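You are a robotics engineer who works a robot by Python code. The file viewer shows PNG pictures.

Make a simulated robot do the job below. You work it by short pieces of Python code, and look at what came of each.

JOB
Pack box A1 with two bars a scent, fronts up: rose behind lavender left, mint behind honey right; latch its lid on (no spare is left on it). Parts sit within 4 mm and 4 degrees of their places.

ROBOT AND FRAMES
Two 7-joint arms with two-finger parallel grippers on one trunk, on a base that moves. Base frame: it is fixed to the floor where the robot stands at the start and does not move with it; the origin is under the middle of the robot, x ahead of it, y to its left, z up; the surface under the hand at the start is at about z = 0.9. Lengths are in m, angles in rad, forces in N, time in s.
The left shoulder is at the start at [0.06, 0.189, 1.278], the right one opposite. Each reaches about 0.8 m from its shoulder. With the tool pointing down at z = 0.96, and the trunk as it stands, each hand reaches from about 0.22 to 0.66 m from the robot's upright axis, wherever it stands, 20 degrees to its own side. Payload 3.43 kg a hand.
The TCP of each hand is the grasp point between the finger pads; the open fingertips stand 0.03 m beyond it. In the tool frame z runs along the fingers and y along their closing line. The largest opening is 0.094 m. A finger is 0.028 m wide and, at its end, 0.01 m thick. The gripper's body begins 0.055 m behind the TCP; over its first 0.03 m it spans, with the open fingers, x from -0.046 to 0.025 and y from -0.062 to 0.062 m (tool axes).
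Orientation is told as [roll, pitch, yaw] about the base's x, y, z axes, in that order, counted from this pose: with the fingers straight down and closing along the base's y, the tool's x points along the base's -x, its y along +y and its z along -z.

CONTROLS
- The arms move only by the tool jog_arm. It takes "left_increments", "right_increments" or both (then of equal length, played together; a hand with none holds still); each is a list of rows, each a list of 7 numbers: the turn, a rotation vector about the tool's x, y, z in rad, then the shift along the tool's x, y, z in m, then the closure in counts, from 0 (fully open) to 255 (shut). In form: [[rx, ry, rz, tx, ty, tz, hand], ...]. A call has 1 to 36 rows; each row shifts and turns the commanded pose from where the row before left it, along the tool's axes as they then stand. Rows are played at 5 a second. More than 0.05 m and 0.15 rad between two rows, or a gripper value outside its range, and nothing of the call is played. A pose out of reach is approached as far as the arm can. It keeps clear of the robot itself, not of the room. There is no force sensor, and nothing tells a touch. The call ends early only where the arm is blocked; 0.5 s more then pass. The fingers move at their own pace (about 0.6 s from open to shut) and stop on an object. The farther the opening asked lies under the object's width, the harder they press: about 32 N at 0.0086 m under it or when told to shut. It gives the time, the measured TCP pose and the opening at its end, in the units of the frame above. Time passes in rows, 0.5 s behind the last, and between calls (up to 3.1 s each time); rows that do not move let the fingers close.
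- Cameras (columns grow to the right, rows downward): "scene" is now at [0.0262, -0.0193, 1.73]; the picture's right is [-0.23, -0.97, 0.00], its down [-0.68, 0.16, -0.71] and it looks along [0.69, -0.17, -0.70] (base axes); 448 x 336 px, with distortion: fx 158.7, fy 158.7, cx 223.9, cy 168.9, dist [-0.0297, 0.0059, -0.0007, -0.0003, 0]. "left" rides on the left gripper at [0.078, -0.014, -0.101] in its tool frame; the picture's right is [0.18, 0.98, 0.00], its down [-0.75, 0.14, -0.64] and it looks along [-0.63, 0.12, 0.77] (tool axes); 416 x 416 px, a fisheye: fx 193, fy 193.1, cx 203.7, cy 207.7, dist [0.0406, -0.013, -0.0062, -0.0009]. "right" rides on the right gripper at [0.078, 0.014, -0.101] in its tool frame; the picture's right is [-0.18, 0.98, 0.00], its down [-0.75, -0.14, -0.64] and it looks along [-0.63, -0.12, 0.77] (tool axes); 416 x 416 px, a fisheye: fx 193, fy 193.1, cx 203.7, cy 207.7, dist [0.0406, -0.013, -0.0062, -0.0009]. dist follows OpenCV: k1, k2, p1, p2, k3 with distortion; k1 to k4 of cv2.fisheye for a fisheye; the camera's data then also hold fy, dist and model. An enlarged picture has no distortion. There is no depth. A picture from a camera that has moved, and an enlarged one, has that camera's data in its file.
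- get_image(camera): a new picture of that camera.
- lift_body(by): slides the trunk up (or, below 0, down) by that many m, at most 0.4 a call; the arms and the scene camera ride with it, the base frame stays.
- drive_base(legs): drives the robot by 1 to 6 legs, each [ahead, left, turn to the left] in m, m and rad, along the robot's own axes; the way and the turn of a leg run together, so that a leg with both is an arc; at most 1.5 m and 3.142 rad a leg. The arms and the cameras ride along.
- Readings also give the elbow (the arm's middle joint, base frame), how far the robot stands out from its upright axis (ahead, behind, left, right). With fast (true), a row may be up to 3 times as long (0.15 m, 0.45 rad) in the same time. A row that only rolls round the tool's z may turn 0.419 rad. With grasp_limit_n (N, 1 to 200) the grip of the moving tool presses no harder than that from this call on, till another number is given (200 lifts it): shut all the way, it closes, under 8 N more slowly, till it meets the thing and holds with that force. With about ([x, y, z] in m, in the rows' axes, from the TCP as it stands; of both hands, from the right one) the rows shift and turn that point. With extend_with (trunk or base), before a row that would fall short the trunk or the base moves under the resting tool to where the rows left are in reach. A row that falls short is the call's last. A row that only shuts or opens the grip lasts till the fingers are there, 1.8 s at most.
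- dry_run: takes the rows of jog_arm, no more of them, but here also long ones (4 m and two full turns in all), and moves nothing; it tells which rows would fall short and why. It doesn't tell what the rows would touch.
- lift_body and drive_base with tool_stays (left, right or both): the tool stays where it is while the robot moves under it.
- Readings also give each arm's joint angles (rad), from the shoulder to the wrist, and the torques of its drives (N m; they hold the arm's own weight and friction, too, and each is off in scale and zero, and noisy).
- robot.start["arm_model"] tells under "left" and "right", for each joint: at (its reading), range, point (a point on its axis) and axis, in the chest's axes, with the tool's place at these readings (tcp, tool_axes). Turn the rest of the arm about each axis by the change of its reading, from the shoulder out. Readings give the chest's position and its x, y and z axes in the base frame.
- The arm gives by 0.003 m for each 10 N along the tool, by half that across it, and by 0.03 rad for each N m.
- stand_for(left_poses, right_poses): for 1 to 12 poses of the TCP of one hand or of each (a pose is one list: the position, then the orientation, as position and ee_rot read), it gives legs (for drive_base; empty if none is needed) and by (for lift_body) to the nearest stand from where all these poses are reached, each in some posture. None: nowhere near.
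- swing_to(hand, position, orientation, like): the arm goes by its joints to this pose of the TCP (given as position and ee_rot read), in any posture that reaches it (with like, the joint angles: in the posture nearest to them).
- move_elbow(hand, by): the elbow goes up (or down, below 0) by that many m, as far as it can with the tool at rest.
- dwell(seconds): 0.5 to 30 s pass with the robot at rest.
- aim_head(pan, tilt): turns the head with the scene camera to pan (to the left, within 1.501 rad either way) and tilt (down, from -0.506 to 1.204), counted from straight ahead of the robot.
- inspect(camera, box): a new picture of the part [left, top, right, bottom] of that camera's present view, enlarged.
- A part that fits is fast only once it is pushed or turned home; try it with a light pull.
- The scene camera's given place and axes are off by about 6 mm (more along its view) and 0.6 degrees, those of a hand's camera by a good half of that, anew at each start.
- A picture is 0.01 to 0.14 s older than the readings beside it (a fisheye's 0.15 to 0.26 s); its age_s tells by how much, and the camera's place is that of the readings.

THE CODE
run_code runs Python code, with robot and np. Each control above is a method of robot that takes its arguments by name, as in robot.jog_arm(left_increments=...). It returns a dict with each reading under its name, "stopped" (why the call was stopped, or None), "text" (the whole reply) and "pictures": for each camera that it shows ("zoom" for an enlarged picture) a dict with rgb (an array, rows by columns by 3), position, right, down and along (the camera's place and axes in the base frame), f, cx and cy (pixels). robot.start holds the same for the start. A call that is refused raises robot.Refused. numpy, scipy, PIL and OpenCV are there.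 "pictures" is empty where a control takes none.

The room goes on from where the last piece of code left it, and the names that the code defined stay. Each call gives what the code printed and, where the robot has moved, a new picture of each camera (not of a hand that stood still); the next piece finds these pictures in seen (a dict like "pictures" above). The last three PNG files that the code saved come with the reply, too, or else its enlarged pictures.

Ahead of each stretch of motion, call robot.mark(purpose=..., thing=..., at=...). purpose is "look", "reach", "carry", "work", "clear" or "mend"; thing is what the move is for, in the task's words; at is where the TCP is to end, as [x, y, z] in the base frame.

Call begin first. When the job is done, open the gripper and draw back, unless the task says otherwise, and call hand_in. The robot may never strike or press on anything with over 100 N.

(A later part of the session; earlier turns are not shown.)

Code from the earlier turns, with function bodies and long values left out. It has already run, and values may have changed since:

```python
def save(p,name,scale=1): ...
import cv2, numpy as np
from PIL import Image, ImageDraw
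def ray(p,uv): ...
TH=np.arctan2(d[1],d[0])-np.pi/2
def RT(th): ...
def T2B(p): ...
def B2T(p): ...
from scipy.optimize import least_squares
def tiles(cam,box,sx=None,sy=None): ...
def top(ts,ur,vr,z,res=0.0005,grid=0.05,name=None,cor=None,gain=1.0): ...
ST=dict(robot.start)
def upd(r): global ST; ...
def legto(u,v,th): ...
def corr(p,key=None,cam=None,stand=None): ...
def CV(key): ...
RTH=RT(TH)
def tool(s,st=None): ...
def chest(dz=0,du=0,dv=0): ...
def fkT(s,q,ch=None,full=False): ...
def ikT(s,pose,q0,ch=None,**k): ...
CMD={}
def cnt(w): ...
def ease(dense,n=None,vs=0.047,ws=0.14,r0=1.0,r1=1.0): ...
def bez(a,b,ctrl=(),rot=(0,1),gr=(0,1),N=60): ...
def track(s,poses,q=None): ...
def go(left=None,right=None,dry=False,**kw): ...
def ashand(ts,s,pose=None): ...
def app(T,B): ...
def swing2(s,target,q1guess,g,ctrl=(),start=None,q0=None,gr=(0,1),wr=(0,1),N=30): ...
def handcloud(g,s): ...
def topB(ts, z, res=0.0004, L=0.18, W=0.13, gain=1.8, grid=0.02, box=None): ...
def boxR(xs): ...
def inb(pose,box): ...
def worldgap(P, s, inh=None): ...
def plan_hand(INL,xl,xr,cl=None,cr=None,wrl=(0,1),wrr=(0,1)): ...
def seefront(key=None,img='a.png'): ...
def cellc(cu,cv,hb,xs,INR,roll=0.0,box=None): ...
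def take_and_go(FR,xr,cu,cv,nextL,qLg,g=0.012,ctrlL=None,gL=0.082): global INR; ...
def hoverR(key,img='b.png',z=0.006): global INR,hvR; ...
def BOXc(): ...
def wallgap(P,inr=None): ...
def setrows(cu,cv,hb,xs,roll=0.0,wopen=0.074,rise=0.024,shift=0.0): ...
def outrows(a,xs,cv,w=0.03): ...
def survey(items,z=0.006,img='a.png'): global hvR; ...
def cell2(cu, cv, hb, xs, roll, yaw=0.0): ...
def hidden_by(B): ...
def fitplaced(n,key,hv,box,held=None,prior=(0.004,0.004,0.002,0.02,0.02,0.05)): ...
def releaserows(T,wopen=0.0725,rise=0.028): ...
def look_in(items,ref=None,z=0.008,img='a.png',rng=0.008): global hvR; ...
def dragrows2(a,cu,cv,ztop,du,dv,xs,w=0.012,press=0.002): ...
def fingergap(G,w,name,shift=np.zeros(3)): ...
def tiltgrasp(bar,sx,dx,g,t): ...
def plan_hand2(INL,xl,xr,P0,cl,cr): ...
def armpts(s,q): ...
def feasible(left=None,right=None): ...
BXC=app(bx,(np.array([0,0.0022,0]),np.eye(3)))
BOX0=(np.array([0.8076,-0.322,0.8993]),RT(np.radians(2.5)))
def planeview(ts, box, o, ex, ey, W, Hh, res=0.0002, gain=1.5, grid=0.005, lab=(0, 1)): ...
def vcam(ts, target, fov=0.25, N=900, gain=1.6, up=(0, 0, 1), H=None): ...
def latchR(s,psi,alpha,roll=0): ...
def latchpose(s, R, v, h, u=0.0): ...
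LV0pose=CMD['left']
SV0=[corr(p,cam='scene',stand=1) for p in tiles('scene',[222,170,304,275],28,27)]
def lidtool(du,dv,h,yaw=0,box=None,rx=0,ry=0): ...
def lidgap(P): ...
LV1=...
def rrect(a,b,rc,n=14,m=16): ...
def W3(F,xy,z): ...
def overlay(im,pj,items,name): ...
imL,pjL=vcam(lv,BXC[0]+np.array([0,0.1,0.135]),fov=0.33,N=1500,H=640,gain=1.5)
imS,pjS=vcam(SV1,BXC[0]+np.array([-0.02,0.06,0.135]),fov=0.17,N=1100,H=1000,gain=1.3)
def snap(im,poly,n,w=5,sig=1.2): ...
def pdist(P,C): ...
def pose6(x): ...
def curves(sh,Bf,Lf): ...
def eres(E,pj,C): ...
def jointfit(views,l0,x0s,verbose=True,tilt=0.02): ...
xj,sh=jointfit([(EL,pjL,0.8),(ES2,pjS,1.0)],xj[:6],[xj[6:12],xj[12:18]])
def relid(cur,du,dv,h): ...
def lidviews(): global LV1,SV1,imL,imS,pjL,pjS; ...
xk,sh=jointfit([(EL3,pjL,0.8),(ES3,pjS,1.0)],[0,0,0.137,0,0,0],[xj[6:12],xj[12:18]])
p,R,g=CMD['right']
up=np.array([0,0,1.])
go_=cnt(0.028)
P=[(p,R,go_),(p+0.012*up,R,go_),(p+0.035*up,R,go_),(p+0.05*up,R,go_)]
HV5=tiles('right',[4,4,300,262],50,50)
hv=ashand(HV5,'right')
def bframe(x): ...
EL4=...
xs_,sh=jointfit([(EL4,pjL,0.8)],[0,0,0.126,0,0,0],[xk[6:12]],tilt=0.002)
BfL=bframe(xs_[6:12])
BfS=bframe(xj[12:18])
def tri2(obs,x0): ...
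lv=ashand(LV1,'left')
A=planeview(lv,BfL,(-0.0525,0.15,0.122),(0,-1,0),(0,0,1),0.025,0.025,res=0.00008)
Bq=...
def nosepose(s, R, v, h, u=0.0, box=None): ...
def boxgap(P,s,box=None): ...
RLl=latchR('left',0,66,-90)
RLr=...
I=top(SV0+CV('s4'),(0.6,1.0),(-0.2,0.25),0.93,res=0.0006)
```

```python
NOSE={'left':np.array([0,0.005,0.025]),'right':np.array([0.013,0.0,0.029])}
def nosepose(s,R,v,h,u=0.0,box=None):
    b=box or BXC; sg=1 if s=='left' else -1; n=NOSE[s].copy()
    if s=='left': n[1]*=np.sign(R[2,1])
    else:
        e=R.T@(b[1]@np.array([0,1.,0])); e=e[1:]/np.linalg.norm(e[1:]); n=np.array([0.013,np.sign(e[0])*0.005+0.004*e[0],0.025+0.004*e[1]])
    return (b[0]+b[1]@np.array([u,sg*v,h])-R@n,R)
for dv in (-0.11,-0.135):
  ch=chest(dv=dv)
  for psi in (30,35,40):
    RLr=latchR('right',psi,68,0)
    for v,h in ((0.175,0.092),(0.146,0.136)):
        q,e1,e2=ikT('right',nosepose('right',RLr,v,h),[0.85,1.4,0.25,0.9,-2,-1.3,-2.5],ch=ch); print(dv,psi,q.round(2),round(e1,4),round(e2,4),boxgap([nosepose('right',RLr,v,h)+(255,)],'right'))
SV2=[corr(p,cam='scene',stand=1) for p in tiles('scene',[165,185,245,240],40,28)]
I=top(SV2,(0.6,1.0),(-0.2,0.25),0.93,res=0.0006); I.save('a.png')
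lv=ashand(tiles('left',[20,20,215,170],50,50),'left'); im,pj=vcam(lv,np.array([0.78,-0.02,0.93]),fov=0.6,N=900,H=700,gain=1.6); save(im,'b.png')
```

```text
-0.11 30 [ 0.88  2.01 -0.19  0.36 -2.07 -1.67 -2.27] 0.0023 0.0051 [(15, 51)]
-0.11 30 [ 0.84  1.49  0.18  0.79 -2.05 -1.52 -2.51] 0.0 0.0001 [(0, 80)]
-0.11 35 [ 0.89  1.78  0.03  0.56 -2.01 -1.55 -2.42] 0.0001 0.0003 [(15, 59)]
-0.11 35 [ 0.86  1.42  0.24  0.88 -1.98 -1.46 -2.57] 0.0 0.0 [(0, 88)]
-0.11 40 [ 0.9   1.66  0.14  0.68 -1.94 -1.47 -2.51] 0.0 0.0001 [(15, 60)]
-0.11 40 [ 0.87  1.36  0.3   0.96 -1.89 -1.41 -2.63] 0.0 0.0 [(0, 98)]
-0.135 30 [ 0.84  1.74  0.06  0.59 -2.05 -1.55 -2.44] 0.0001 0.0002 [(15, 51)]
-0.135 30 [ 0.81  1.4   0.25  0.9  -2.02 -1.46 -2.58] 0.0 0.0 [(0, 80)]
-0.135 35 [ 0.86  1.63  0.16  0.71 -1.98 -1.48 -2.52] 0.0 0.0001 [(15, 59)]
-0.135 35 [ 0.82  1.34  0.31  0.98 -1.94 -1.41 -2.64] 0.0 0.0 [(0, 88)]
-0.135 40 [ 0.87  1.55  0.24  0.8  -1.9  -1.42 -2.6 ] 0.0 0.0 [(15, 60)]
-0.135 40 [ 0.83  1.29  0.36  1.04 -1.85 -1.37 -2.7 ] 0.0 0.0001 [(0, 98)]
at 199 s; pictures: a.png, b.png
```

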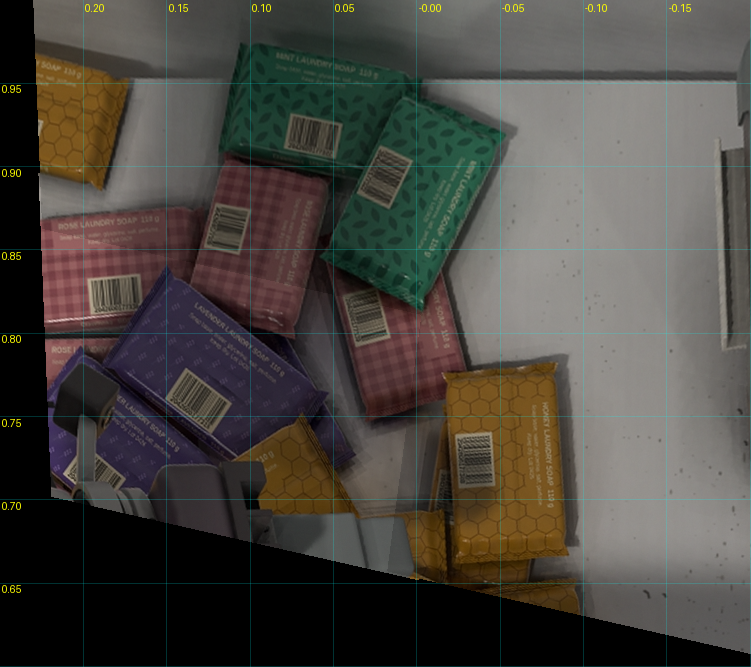

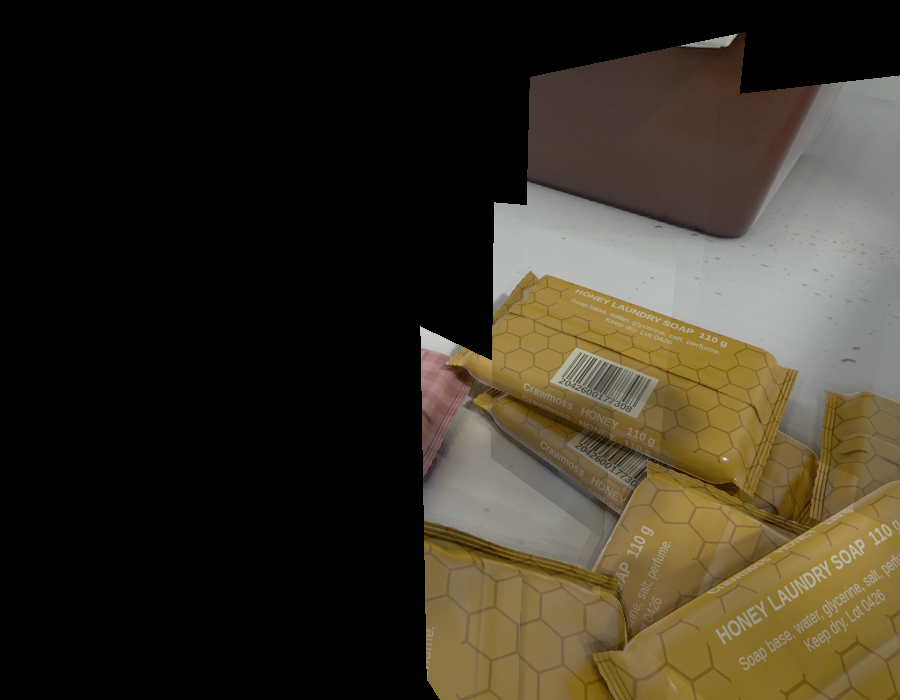

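```python
RLr=latchR('right',35,68,0)
robot.mark(purpose='reach',thing='latches of box A1',at=T2B(nosepose('right',RLr,0.175,0.092)[0]).tolist())
b0=np.array(ST['robot x, y, heading']); T0={s:tool(s) for s in CMD}
r=upd(robot.drive_base(legs=[[0.0,-0.135,0.0]])); print(r['text'])
b1=np.array(ST['robot x, y, heading']); D=RT(b1[2]-b0[2]); c0=B2T([b0[0],b0[1],0]); c1=B2T([b1[0],b1[1],0]); print(c0,c1)
for s in CMD:
    p,R,g=CMD[s]; CMD[s]=(c1+D@(p-c0),D@R,g); print(s,CMD[s][0].round(4),((tool(s)[0]-CMD[s][0])*1e3).round(1),((T0[s][0]-p)*1e3).round(1))
```

```text
time: 200.8
left_position: [0.5547, -0.2824, 1.0678]
left_ee_rot: [1.156, 0.0, 3.046]
left_gripper_width: 0.0001
left_joint angles: [0.072, 1.007, 0.384, 2.229, -1.255, -1.267, -2.072]
left_joint torques: [-0.12, -9.48, -5.09, 1.96, -0.83, -0.82, 0.02]
left_elbow: [0.6604, -0.1157, 1.4068]
right_position: [0.5438, -0.6543, 1.118]
right_ee_rot: [-0.006, -0.005, 1.299]
right_gripper_width: 0.0283
right_joint angles: [0.412, 0.559, 0.234, 1.89, 0.012, 0.456, -2.028]
right_joint torques: [-0.81, -14.94, -6.97, -3.74, -0.07, -0.03, -0.02]
right_elbow: [0.4269, -0.5528, 1.5479]
trunk travel left (down, up): [-0.901, 0.089]
robot x, y, heading: [0.2598, -0.2113, -0.305]
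stands out: [0.456, 0.245, 0.263, 0.444]
chest position: [0.2618, -0.2121, 1.327]
chest axes: [[0.9537, -0.3006, -0.0017], [0.3006, 0.9537, 0.0008], [0.0013, -0.0013, 1.0]]
head pan, tilt: [-0.234, 0.778]
[0.3129629  0.01183833 0.        ] [ 0.31195677 -0.12176496  0.        ]
left [ 0.614 -0.103  1.07 ] [ 0.5  3.7 -2.2] [-1.1  0.2 -2.6]
right [ 0.718  -0.4557  1.1158] [-0.2 -1.   2.2] [-1.6 -3.8  1.4]
at 201 s; pictures: scene, right, left
```

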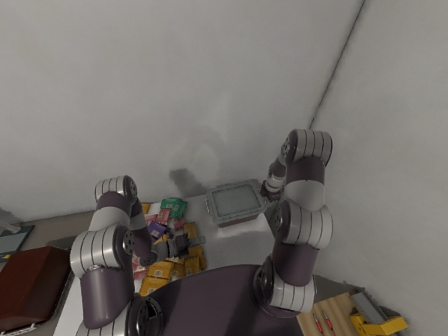

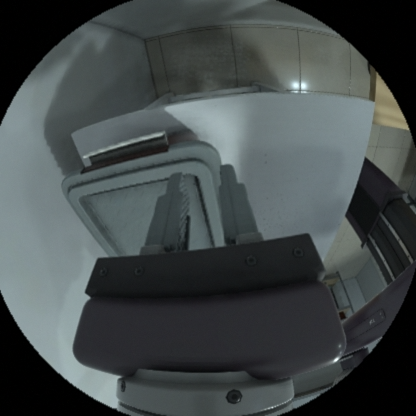

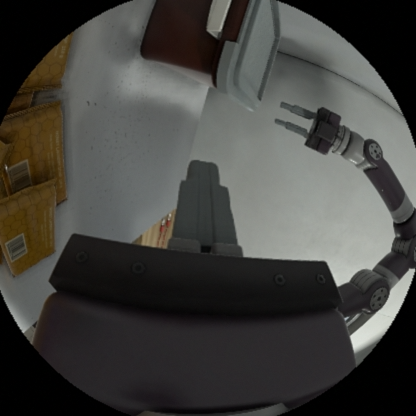

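```python
HV6=tiles('right',[50,110,240,262],48,51); hv=ashand(HV6,'right'); HV6pose=CMD['right']
save(topB(hv,0.141,res=0.0003,L=0.185,W=0.125,box=BXC,gain=1.8,grid=0.01),'a.png')
LV2=tiles('left',[135,2,290,120],40,40); lv=ashand(LV2,'left'); LV2pose=CMD['left']
imL2,pjL2=vcam(lv,BXC[0]+np.array([-0.06,0.13,0.11]),fov=0.42,N=1300,H=800,gain=1.5)
def lidbox_items(F):
    return [(W3(F,rrect(0.1035,0.143,0.025),0.117),'yellow'),(W3(F,rrect(0.108,0.147,0.029),0.1245),'cyan'),(np.array([(sx*0.0566,sy*0.147,z) for sx in(1,-1) for sy in (1,-1) for z in np.linspace(.1245,.136,6)])@F[1].T+F[0],'cyan'),
      (np.array([(x,sy*0.158,0.1212) for sy in (1,-1) for x in np.linspace(-.0525,.0525,12)])@F[1].T+F[0],'red')]
overlay(imL2,pjL2,lidbox_items(BfL),'b.png')
SV3=[corr(p,cam='scene',stand=1) for p in tiles('scene',[198,172,280,232],28,30)]
imS2,pjS2=vcam(SV3,BXC[0]+np.array([0,0,0.12]),fov=0.23,N=1100,H=850,gain=1.3); overlay(imS2,pjS2,lidbox_items(BfS),'c.png')
```

```text
at 201 s; pictures: a.png, b.png, c.png
```

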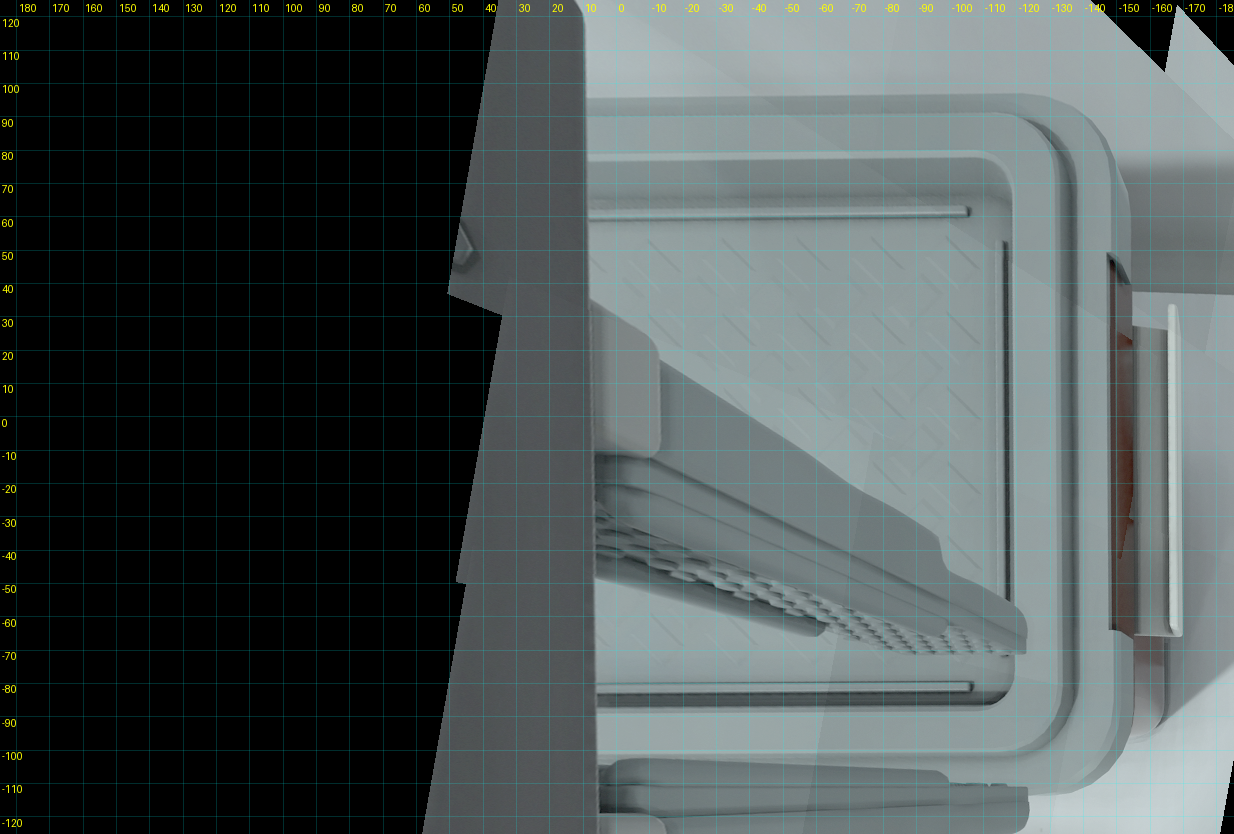

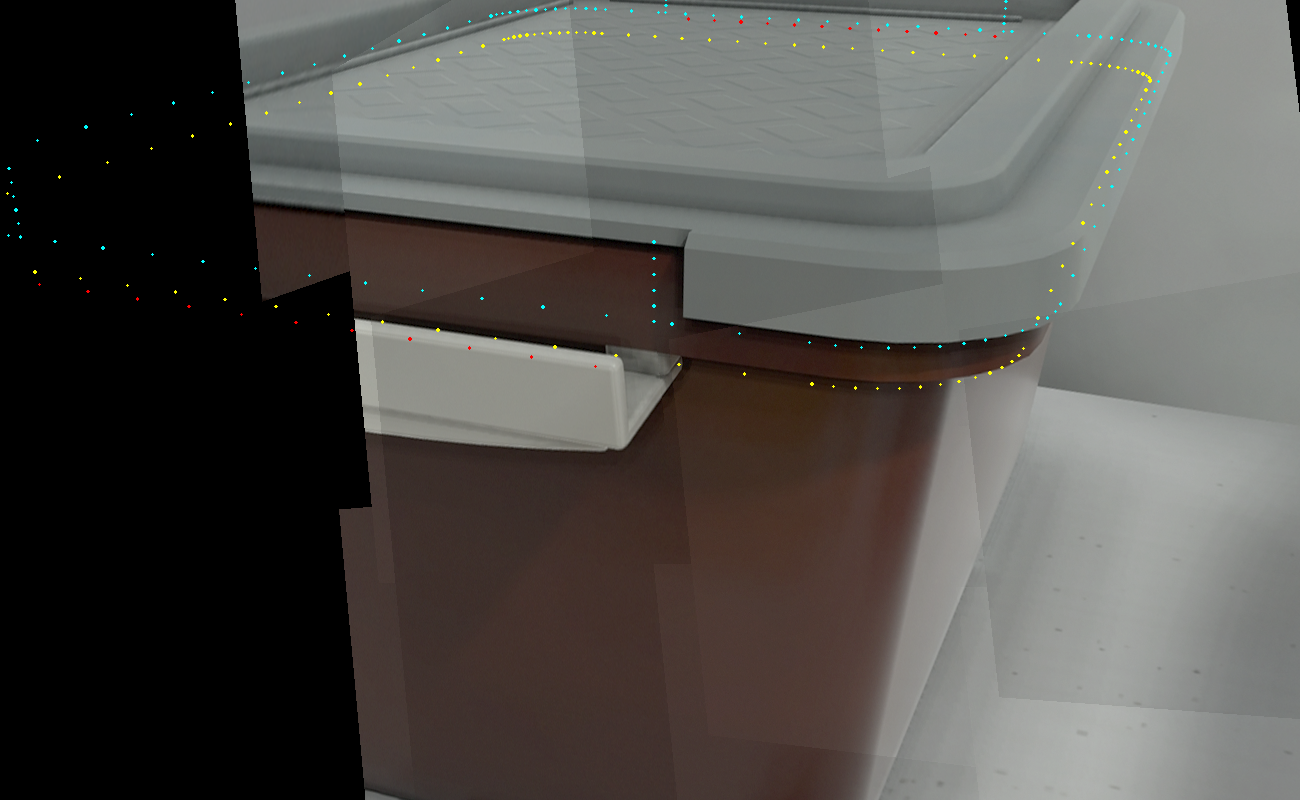

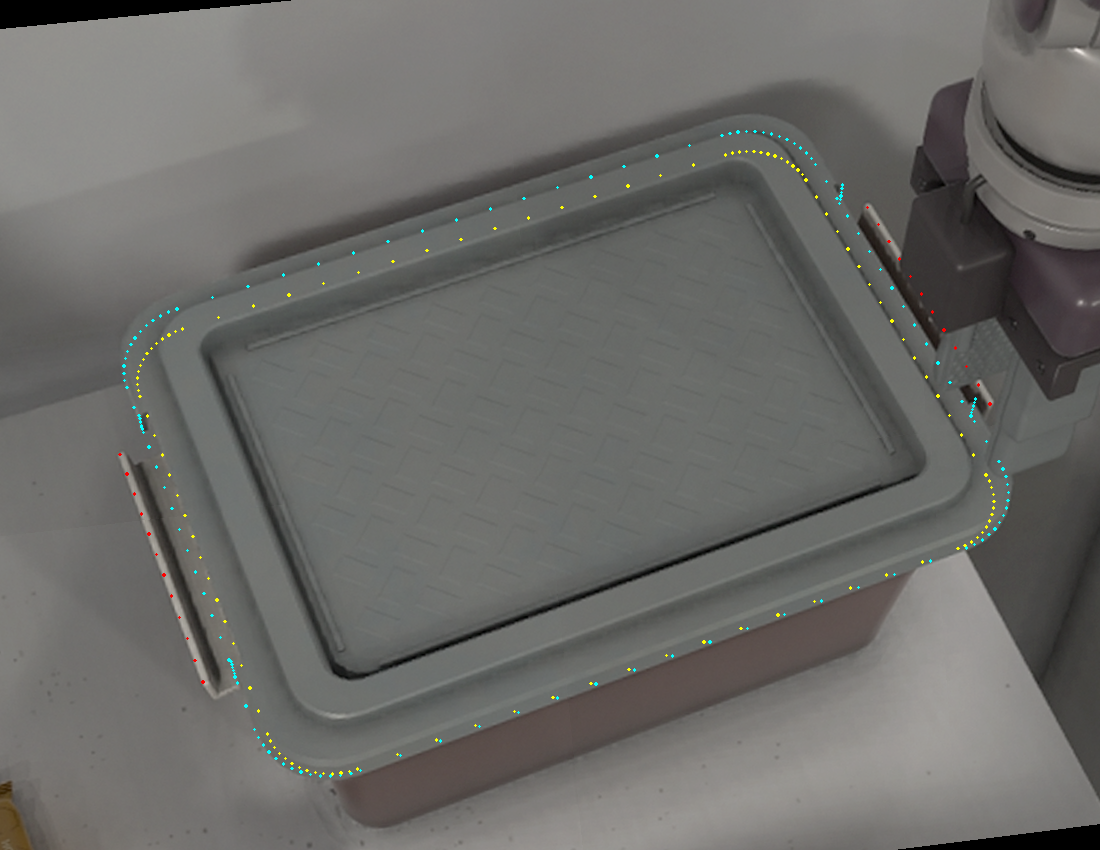

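```python
BXR=app(BXC,(np.array([-0.005,-0.0015,-0.001]),RT(np.radians(0.3))))
BXL=app(BXC,(np.array([-0.007,-0.004,0.003]),RT(np.radians(0.3))))
RLr=RT(np.radians(0.3))@latchR('right',35,68,0); RLl=RT(np.radians(0.3))@latchR('left',0,66,-90)
tR=nosepose('right',RLr,0.172,0.093,box=BXR); tL=nosepose('left',RLl,0.172,0.090,box=BXL); print(tR[0],tL[0])
dR,QR=swing2('right',tR,[0.86,1.63,0.16,0.71,-1.98,-1.48,-2.52],255,ctrl=[(0.725,-0.52,1.11),(0.77,-0.555,1.03)],gr=(0.1,0.6),wr=(0,0.95))
print(QR[::5].round(2)); PR=ease(dR,r0=1.5,r1=3); print(len(PR),boxgap(PR,'right',BXR))
dL=bez(CMD['left'],tL+(255,),ctrl=[(0.70,-0.095,1.07),(0.795,-0.095,1.03)]); PL=ease(dL,len(PR),r0=3,r1=3); print(boxgap(PL,'left',BXL))
feasible(PL,PR)
Qt,E=track('right',PR); print(E,min(fkT('right',q,full=True)[2][:,1].min() for q in Qt))
```

```text
[ 0.80157737 -0.52345496  0.98902475] [ 0.79487674 -0.12749039  0.99910069]
[[ 0.41  0.56  0.23  1.89  0.01  0.46 -2.03]
 [ 0.45  0.53  0.27  2.   -0.34  0.12 -2.12]
 [ 0.58  0.59  0.31  2.01 -0.69 -0.22 -2.21]
 [ 0.75  0.73  0.35  1.9  -1.04 -0.56 -2.29]
 [ 0.88  0.97  0.36  1.64 -1.4  -0.9  -2.38]
 [ 0.93  1.3   0.3   1.19 -1.75 -1.24 -2.47]
 [ 0.87  1.62  0.17  0.72 -1.99 -1.48 -2.53]]
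22 [(41, 184), (38, 181), (34, 177), (31, 173), (29, 167), (26, 160), (25, 152), (27, 144), (30, 136), (27, 128), (27, 120), (28, 113), (26, 106), (28, 100), (27, 91), (27, 82), (25, 75), (21, 71), (18, 68), (14, 61), (12, 58), (12, 60)]
[(76, 84), (72, 84), (67, 84), (62, 83), (58, 82), (56, 80), (54, 78), (52, 76), (50, 73), (49, 70), (45, 67), (42, 64), (38, 60), (35, 55), (31, 51), (28, 45), (25, 39), (21, 33), (15, 25), (11, 19), (10, 15), (10, 13)]
22 rows: every row is in reach
0.0001807367951607251 -0.6894907486029547
at 201 s; pictures: scene
```

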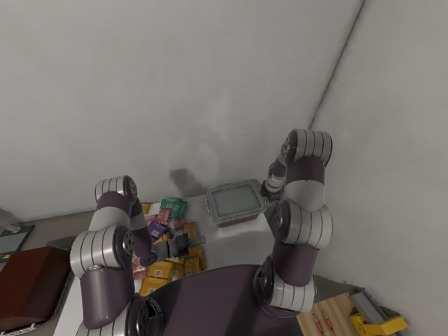

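```python
cL=B2T(ashand(LV1,'left',LV0pose)[0]['position'])
r1_=least_squares(lambda a:[pjL(np.array([cL[0]+np.sin(a[0]),cL[1]-np.cos(a[0]),1.05]))[0]-831],[0.33]).x[0]
sc=corr(robot.get_image(camera='scene')['pictures']['scene'],cam='scene',stand=1); save(sc,'a.png',2.5)
g=sc['rgb'].astype(float).mean(-1)
for y in (20,50,80,105):
    x0=int(366-(y/115)*54); x=x0-12+g[y,x0-12:x0+12].argmin(); d=RTH.T@ray(sc,(x,y))[0]; c=B2T(sc['position'])
    A=np.array([[d[0],-np.sin(r1_)],[d[1],np.cos(r1_)]]); t=np.linalg.solve(A,cL[:2]-c[:2]); print(x,y,(c+d*t[0]).round(3))
fl=ashand(tiles('right',[130,4,360,110],58,53),'right')
top(fl,(0.2,1.1),(-1.1,-0.45),0.0,res=0.001,gain=1.6).save('b.png')
```

```text
355 20 [ 1.005 -0.796  1.758]
342 50 [ 1.004 -0.794  1.668]
330 80 [ 1.006 -0.8    1.554]
319 105 [ 1.005 -0.796  1.437]
at 201 s; pictures: a.png, b.png
```

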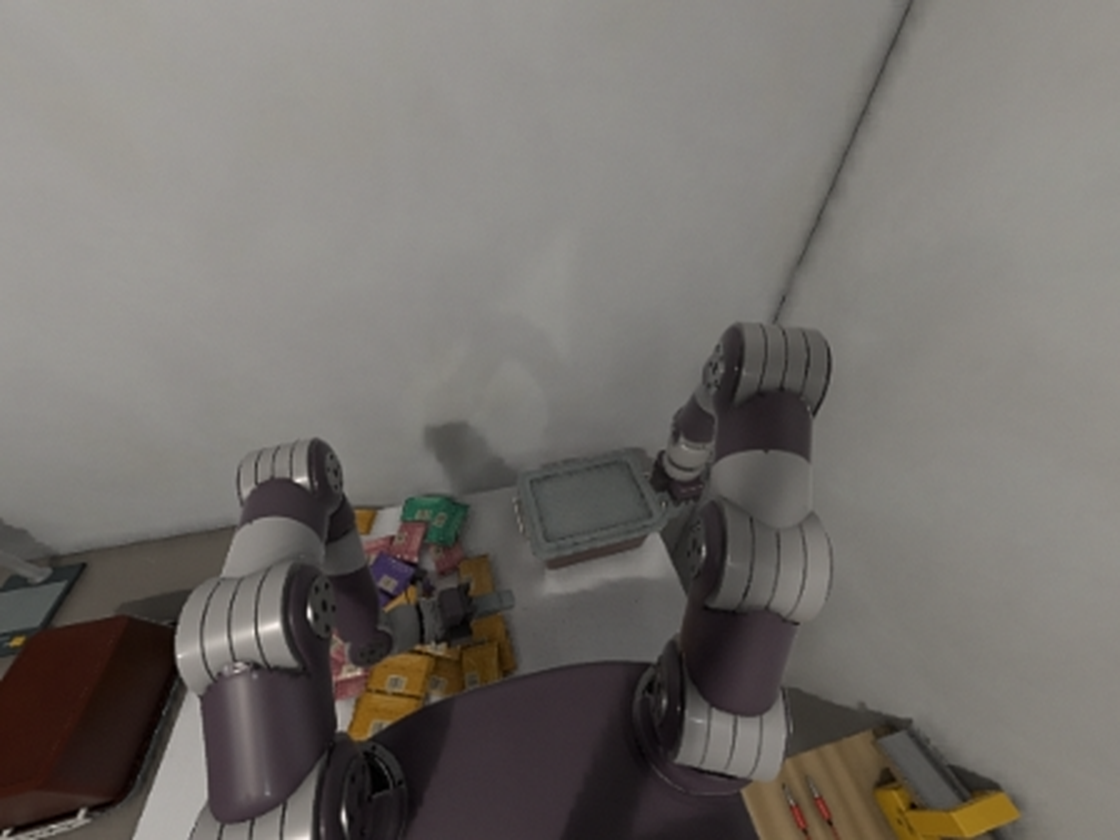

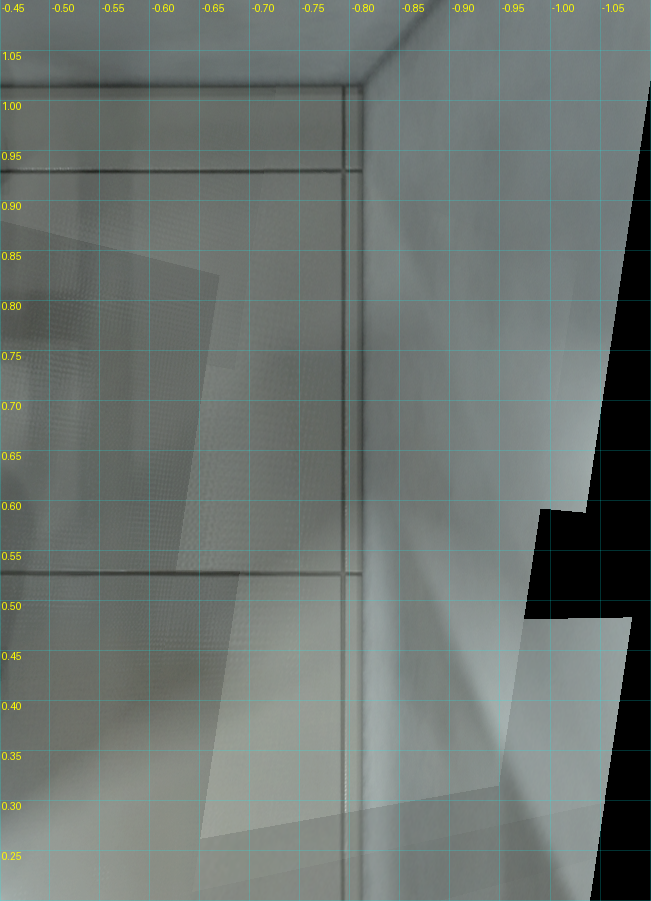

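```python
r=go(PL,PR); print(ST['chest position'],ST['stands out'])
def latchviews(items=True):
    global LVx,RVx,imLx,pjLx,imRx,pjRx
    LVx=ashand(tiles('left',[120,60,330,290],53,46),'left'); RVx=ashand(tiles('right',[90,60,330,260],48,50),'right')
    imLx,pjLx=vcam(LVx,BXL[0]+BXL[1]@np.array([0.0,0.15,0.118]),fov=0.5,N=1300,H=800,gain=1.5)
    imRx,pjRx=vcam(RVx,BXR[0]+BXR[1]@np.array([0.0,-0.15,0.118]),fov=0.5,N=1300,H=900,gain=1.5)
latchviews(); overlay(imLx,pjLx,lidbox_items(BXL),'a.png'); overlay(imRx,pjRx,lidbox_items(BXR),'b.png')
```

```text
left at [ 0.795  -0.1229  1.0001] off mm [0.2 4.5 1. ] mrad [3. 3. 3.] width 0.0001 q [-0.017, 1.4, 0.056, 1.454, -1.618, -1.152, -1.316]
right at [ 0.8019 -0.5246  0.9901] off mm [ 0.4 -1.1  1.1] mrad [ 2.  0. -2.] width 0.0 q [0.871, 1.714, -0.044, 0.852, -1.991, -1.478, -2.55]
22 rows, t 206.4
[0.2612, -0.2129, 1.328] [0.583, 0.245, 0.263, 0.628]
at 206 s; pictures: scene, right, left, a.png, b.png
```

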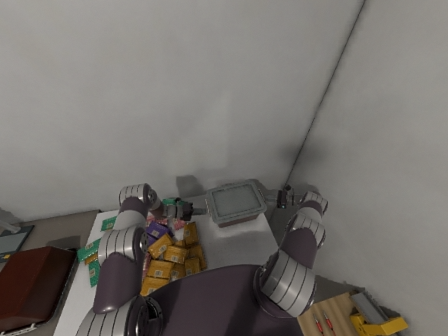

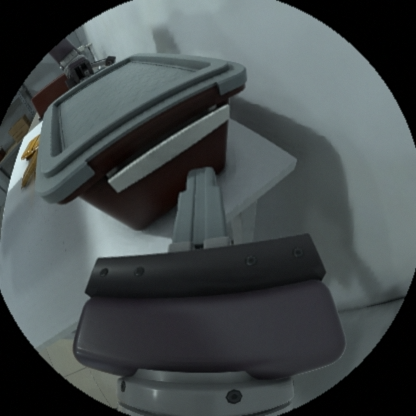

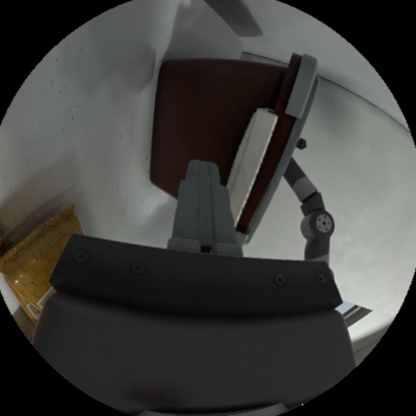

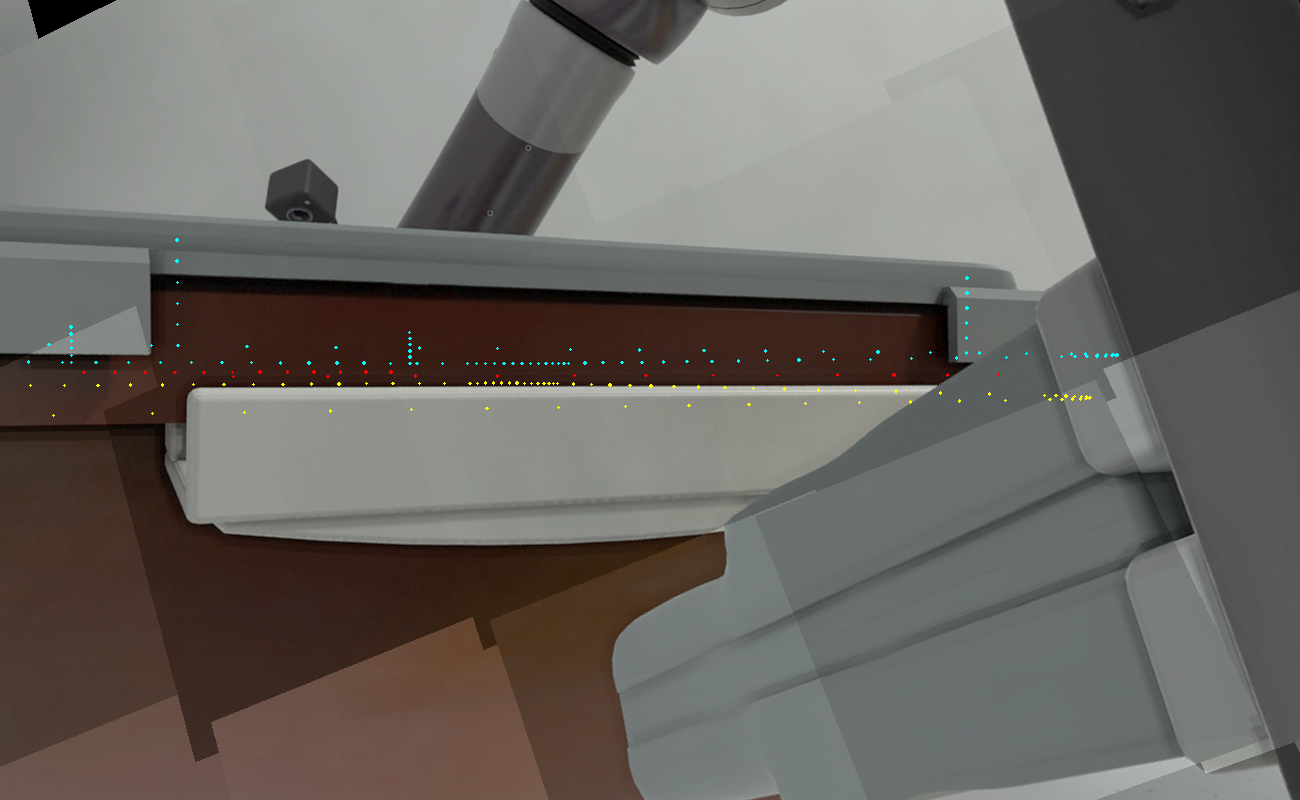

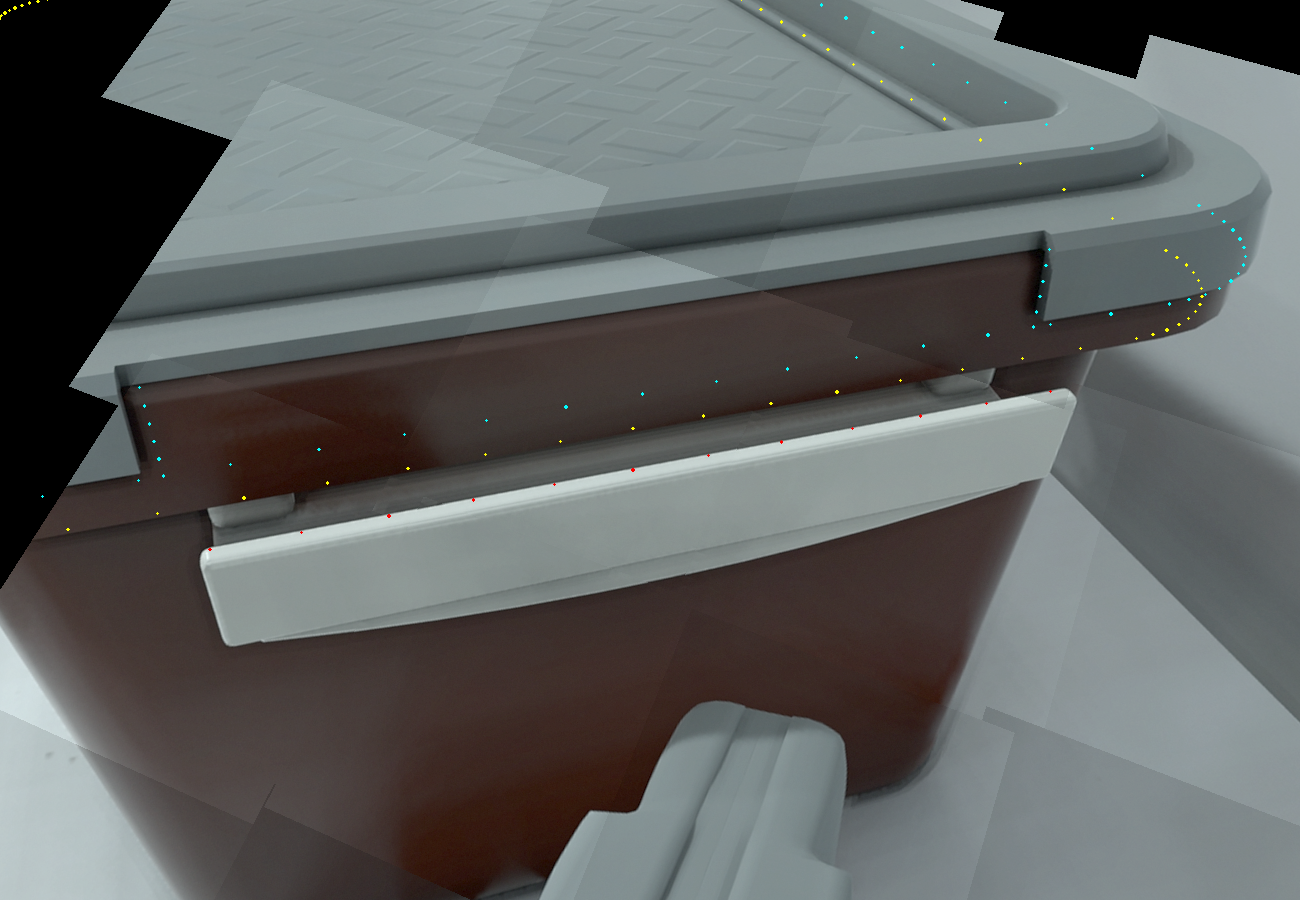

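```python
def pnp(pj,F0,pts,lines=(),sr=0.004):
    def Fof(x,c): return app(app(F0,(c,np.eye(3))),app(pose6(x),(-c,np.eye(3))))
    c=np.mean([p[0] for p in pts],0)
    def f(x):
        F=Fof(x,c); r=[(pj(F[0]+F[1]@np.array(X))-np.array(uv))/w for X,uv,w in pts]
        for A,Bq,P,w in lines:
            e=pj(np.array([A,Bq])@F[1].T+F[0]); D=e[1]-e[0]; D/=np.linalg.norm(D); r.append((np.array(P)-e[0])@np.array([-D[1],D[0]])/w)
        return np.concatenate(r+[x[3:]/sr])
    r=least_squares(f,np.zeros(6),x_scale=1e-3); print('shift',(r.x[:3]*1e3).round(1),'mrad',(r.x[3:]*1e3).round(1),'res',r.fun.round(1)); return Fof(r.x,c)
for name,im,boxes in (('a.png',imLx,[(130,230,290,550),(900,260,1060,580)]),('b.png',imRx,[(100,350,300,670),(950,200,1150,520)])):
    save(np.hstack([im[b[1]:b[3],b[0]:b[2]] for b in boxes]),name,3)
print('left, lid');  FLl=pnp(pjLx,BXL,[((.0567,.147,.1245),(151,354),2),((-.0567,.147,.1245),(957,362),2)])
print('left, box');  FLb=pnp(pjLx,BXL,[((.0528,.1585,.1212),(196,389),3),((.0528,.156,.107),(195,523),3)],[((-.1,.143,.117),(.1,.143,.117),[(20,428),(150,424)],2),((-.1,.158,.1215),(.1,.158,.1215),[(400,386),(900,386)],2)])
print('right, lid'); FRl=pnp(pjRx,BXR,[((-.0567,-.147,.1245),(139,474),2),((.0567,-.147,.1245),(1044,320),2)])
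print('right, box'); FRb=pnp(pjRx,BXR,[((-.0528,-.1585,.1212),(203,553),3),((-.0528,-.1565,.107),(230,646),3),((.0528,-.1585,.1212),(1075,394),3),((.0528,-.1565,.107),(1052,477),3)],[((-.1,-.143,.117),(.1,-.143,.117),[(210,506),(600,436),(990,367)],2)])
```

```text
left, lid
shift [ 2.7  0.7 -1.1] mrad [ 0.  -2.5  0. ] res [-0.   0.3  0.  -0.4  0.  -0.6  0. ]
left, box
shift [ 2.8 -4.9 -1.5] mrad [ 0.  -2.7 -0.1] res [ 0.2  0.4 -0.2 -0.  -0.4  0.5  0.3 -0.7  0.  -0.7 -0. ]
right, lid
shift [-1.7 -3.8  3.2] mrad [-0.  -0.2  0.1] res [-0. -0.  0.  0. -0. -0.  0.]
right, box
shift [ 0.1 -4.1  2.5] mrad [-1.   1.5 -1.8] res [ 0.3  1.1 -0.   0.   1.  -0.5 -1.3 -0.2  0.5 -0.  -0.1 -0.2  0.4 -0.5]
at 206 s; pictures: a.png, b.png
```

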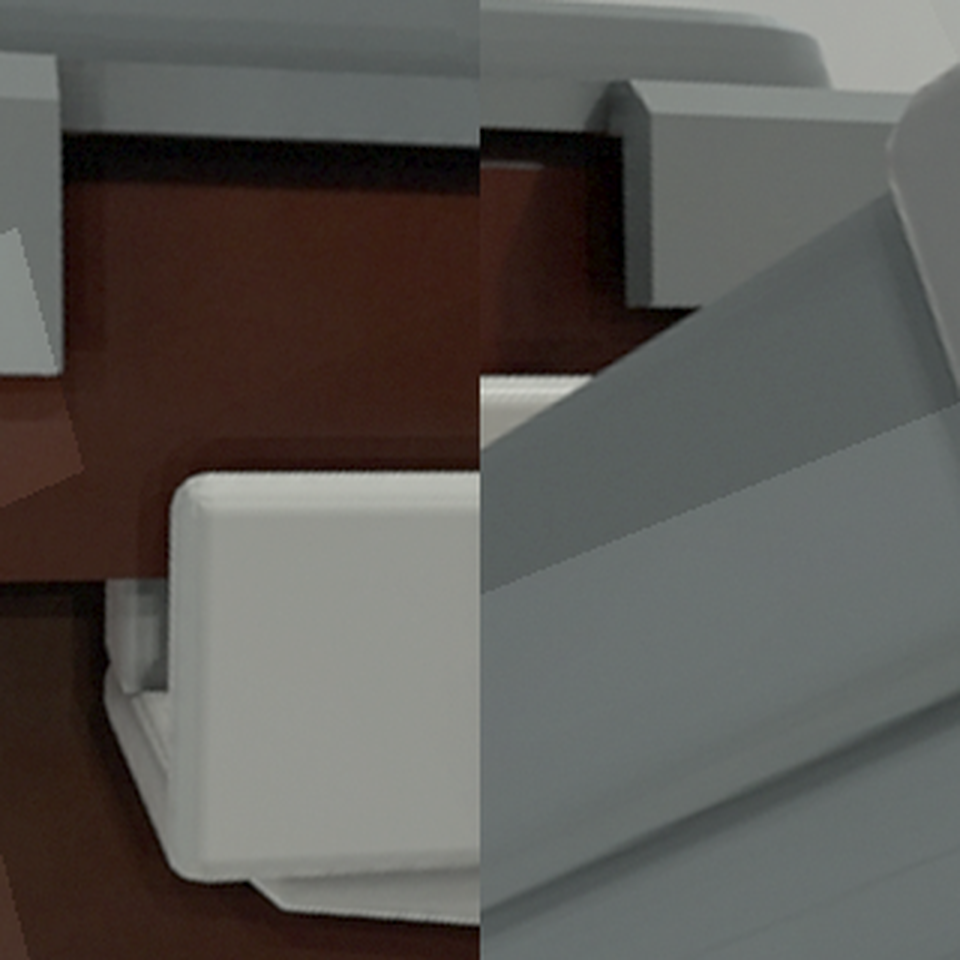

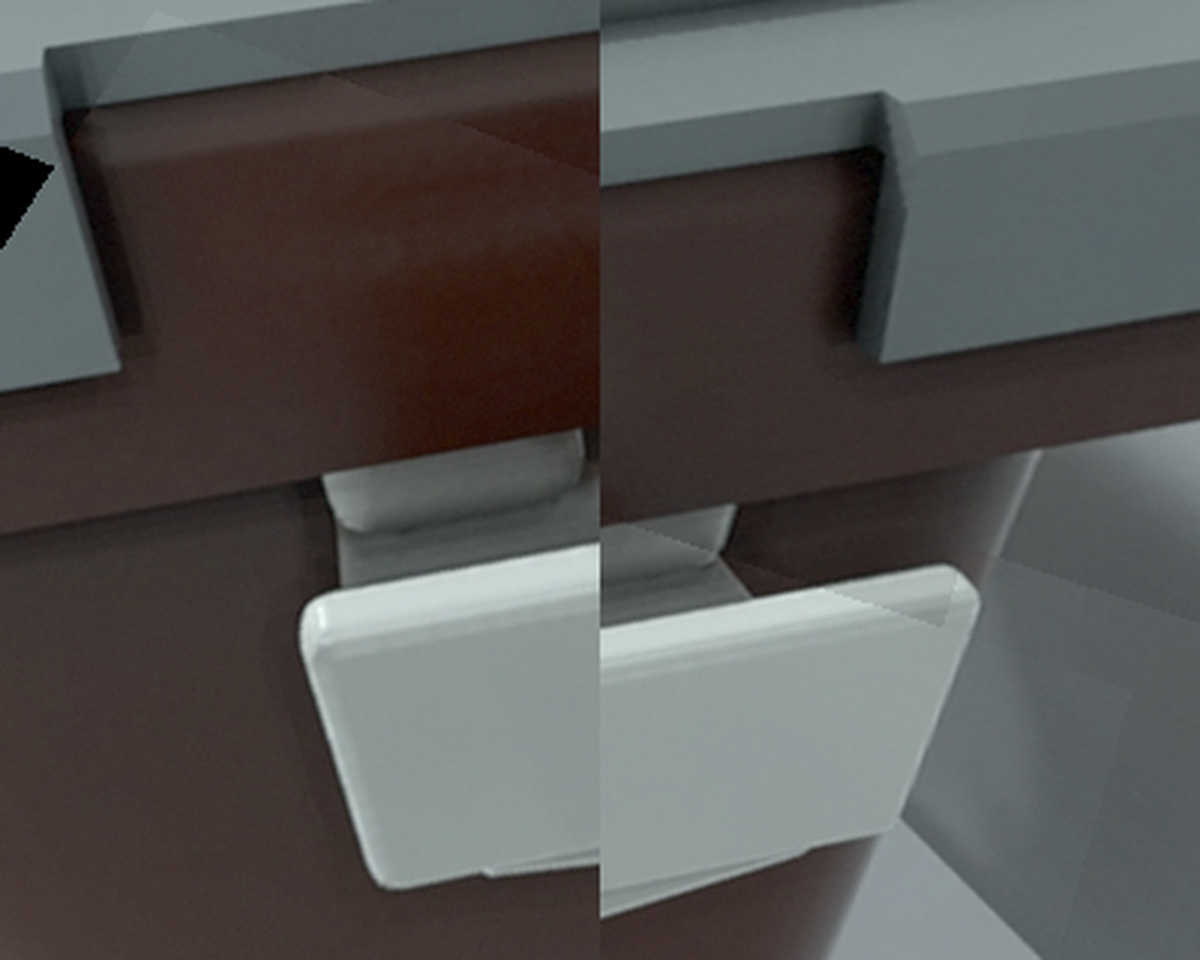

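```python
FL=app(BXL,(np.array([0.0011,-0.0016,-0.0015]),np.eye(3))); FR=app(BXR,(np.array([-0.0002,-0.0022,0.0012]),np.eye(3)))
def sceneends():
    global SVx
    SVx=[corr(p,cam='scene',stand=1) for p in tiles('scene',[188,178,288,226],25,24)]
    return vcam(SVx,BXC[0]+np.array([0,0.16,0.11]),fov=0.085,N=700,H=700,gain=1.3),vcam(SVx,BXC[0]+np.array([0,-0.16,0.11]),fov=0.085,N=700,H=700,gain=1.3)
(iL,pL_),(iR,pR_)=sceneends()
def tipoutline():
    o=[]
    for x in np.linspace(-.014,.014,8): o+=[(x,0.005,0.03),(x,-0.005,0.03),(x,0.01,0.024),(x,-0.01,0.024)]
    for z in np.linspace(0.003,0.024,6): o+=[(sx*.014,sy*0.01,z) for sx in(1,-1) for sy in(1,-1)]
    return np.array(o)
def items_for(s,F,sh=np.zeros(3)):
    p,R,_=CMD[s]; return [(X+sh,c) for X,c in lidbox_items(F)[1:]]+[(tipoutline()@R.T+p+sh,'lime')]
for s,F,im,pj,n in (('left',FL,iL,pL_,'a.png'),('right',FR,iR,pR_,'b.png')):
    sh_=tool(s)[0]-CMD[s][0]; overlay(im,pj,items_for(s,F,sh_),n)
A=np.hstack([np.array(Image.open('a.png')),np.array(Image.open('b.png'))]); save(A,'a.png')
overlay(imLx,pjLx,items_for('left',FL),'b.png'); overlay(imRx,pjRx,items_for('right',FR),'c.png')
```

```text
at 206 s; pictures: a.png, b.png, c.png
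```

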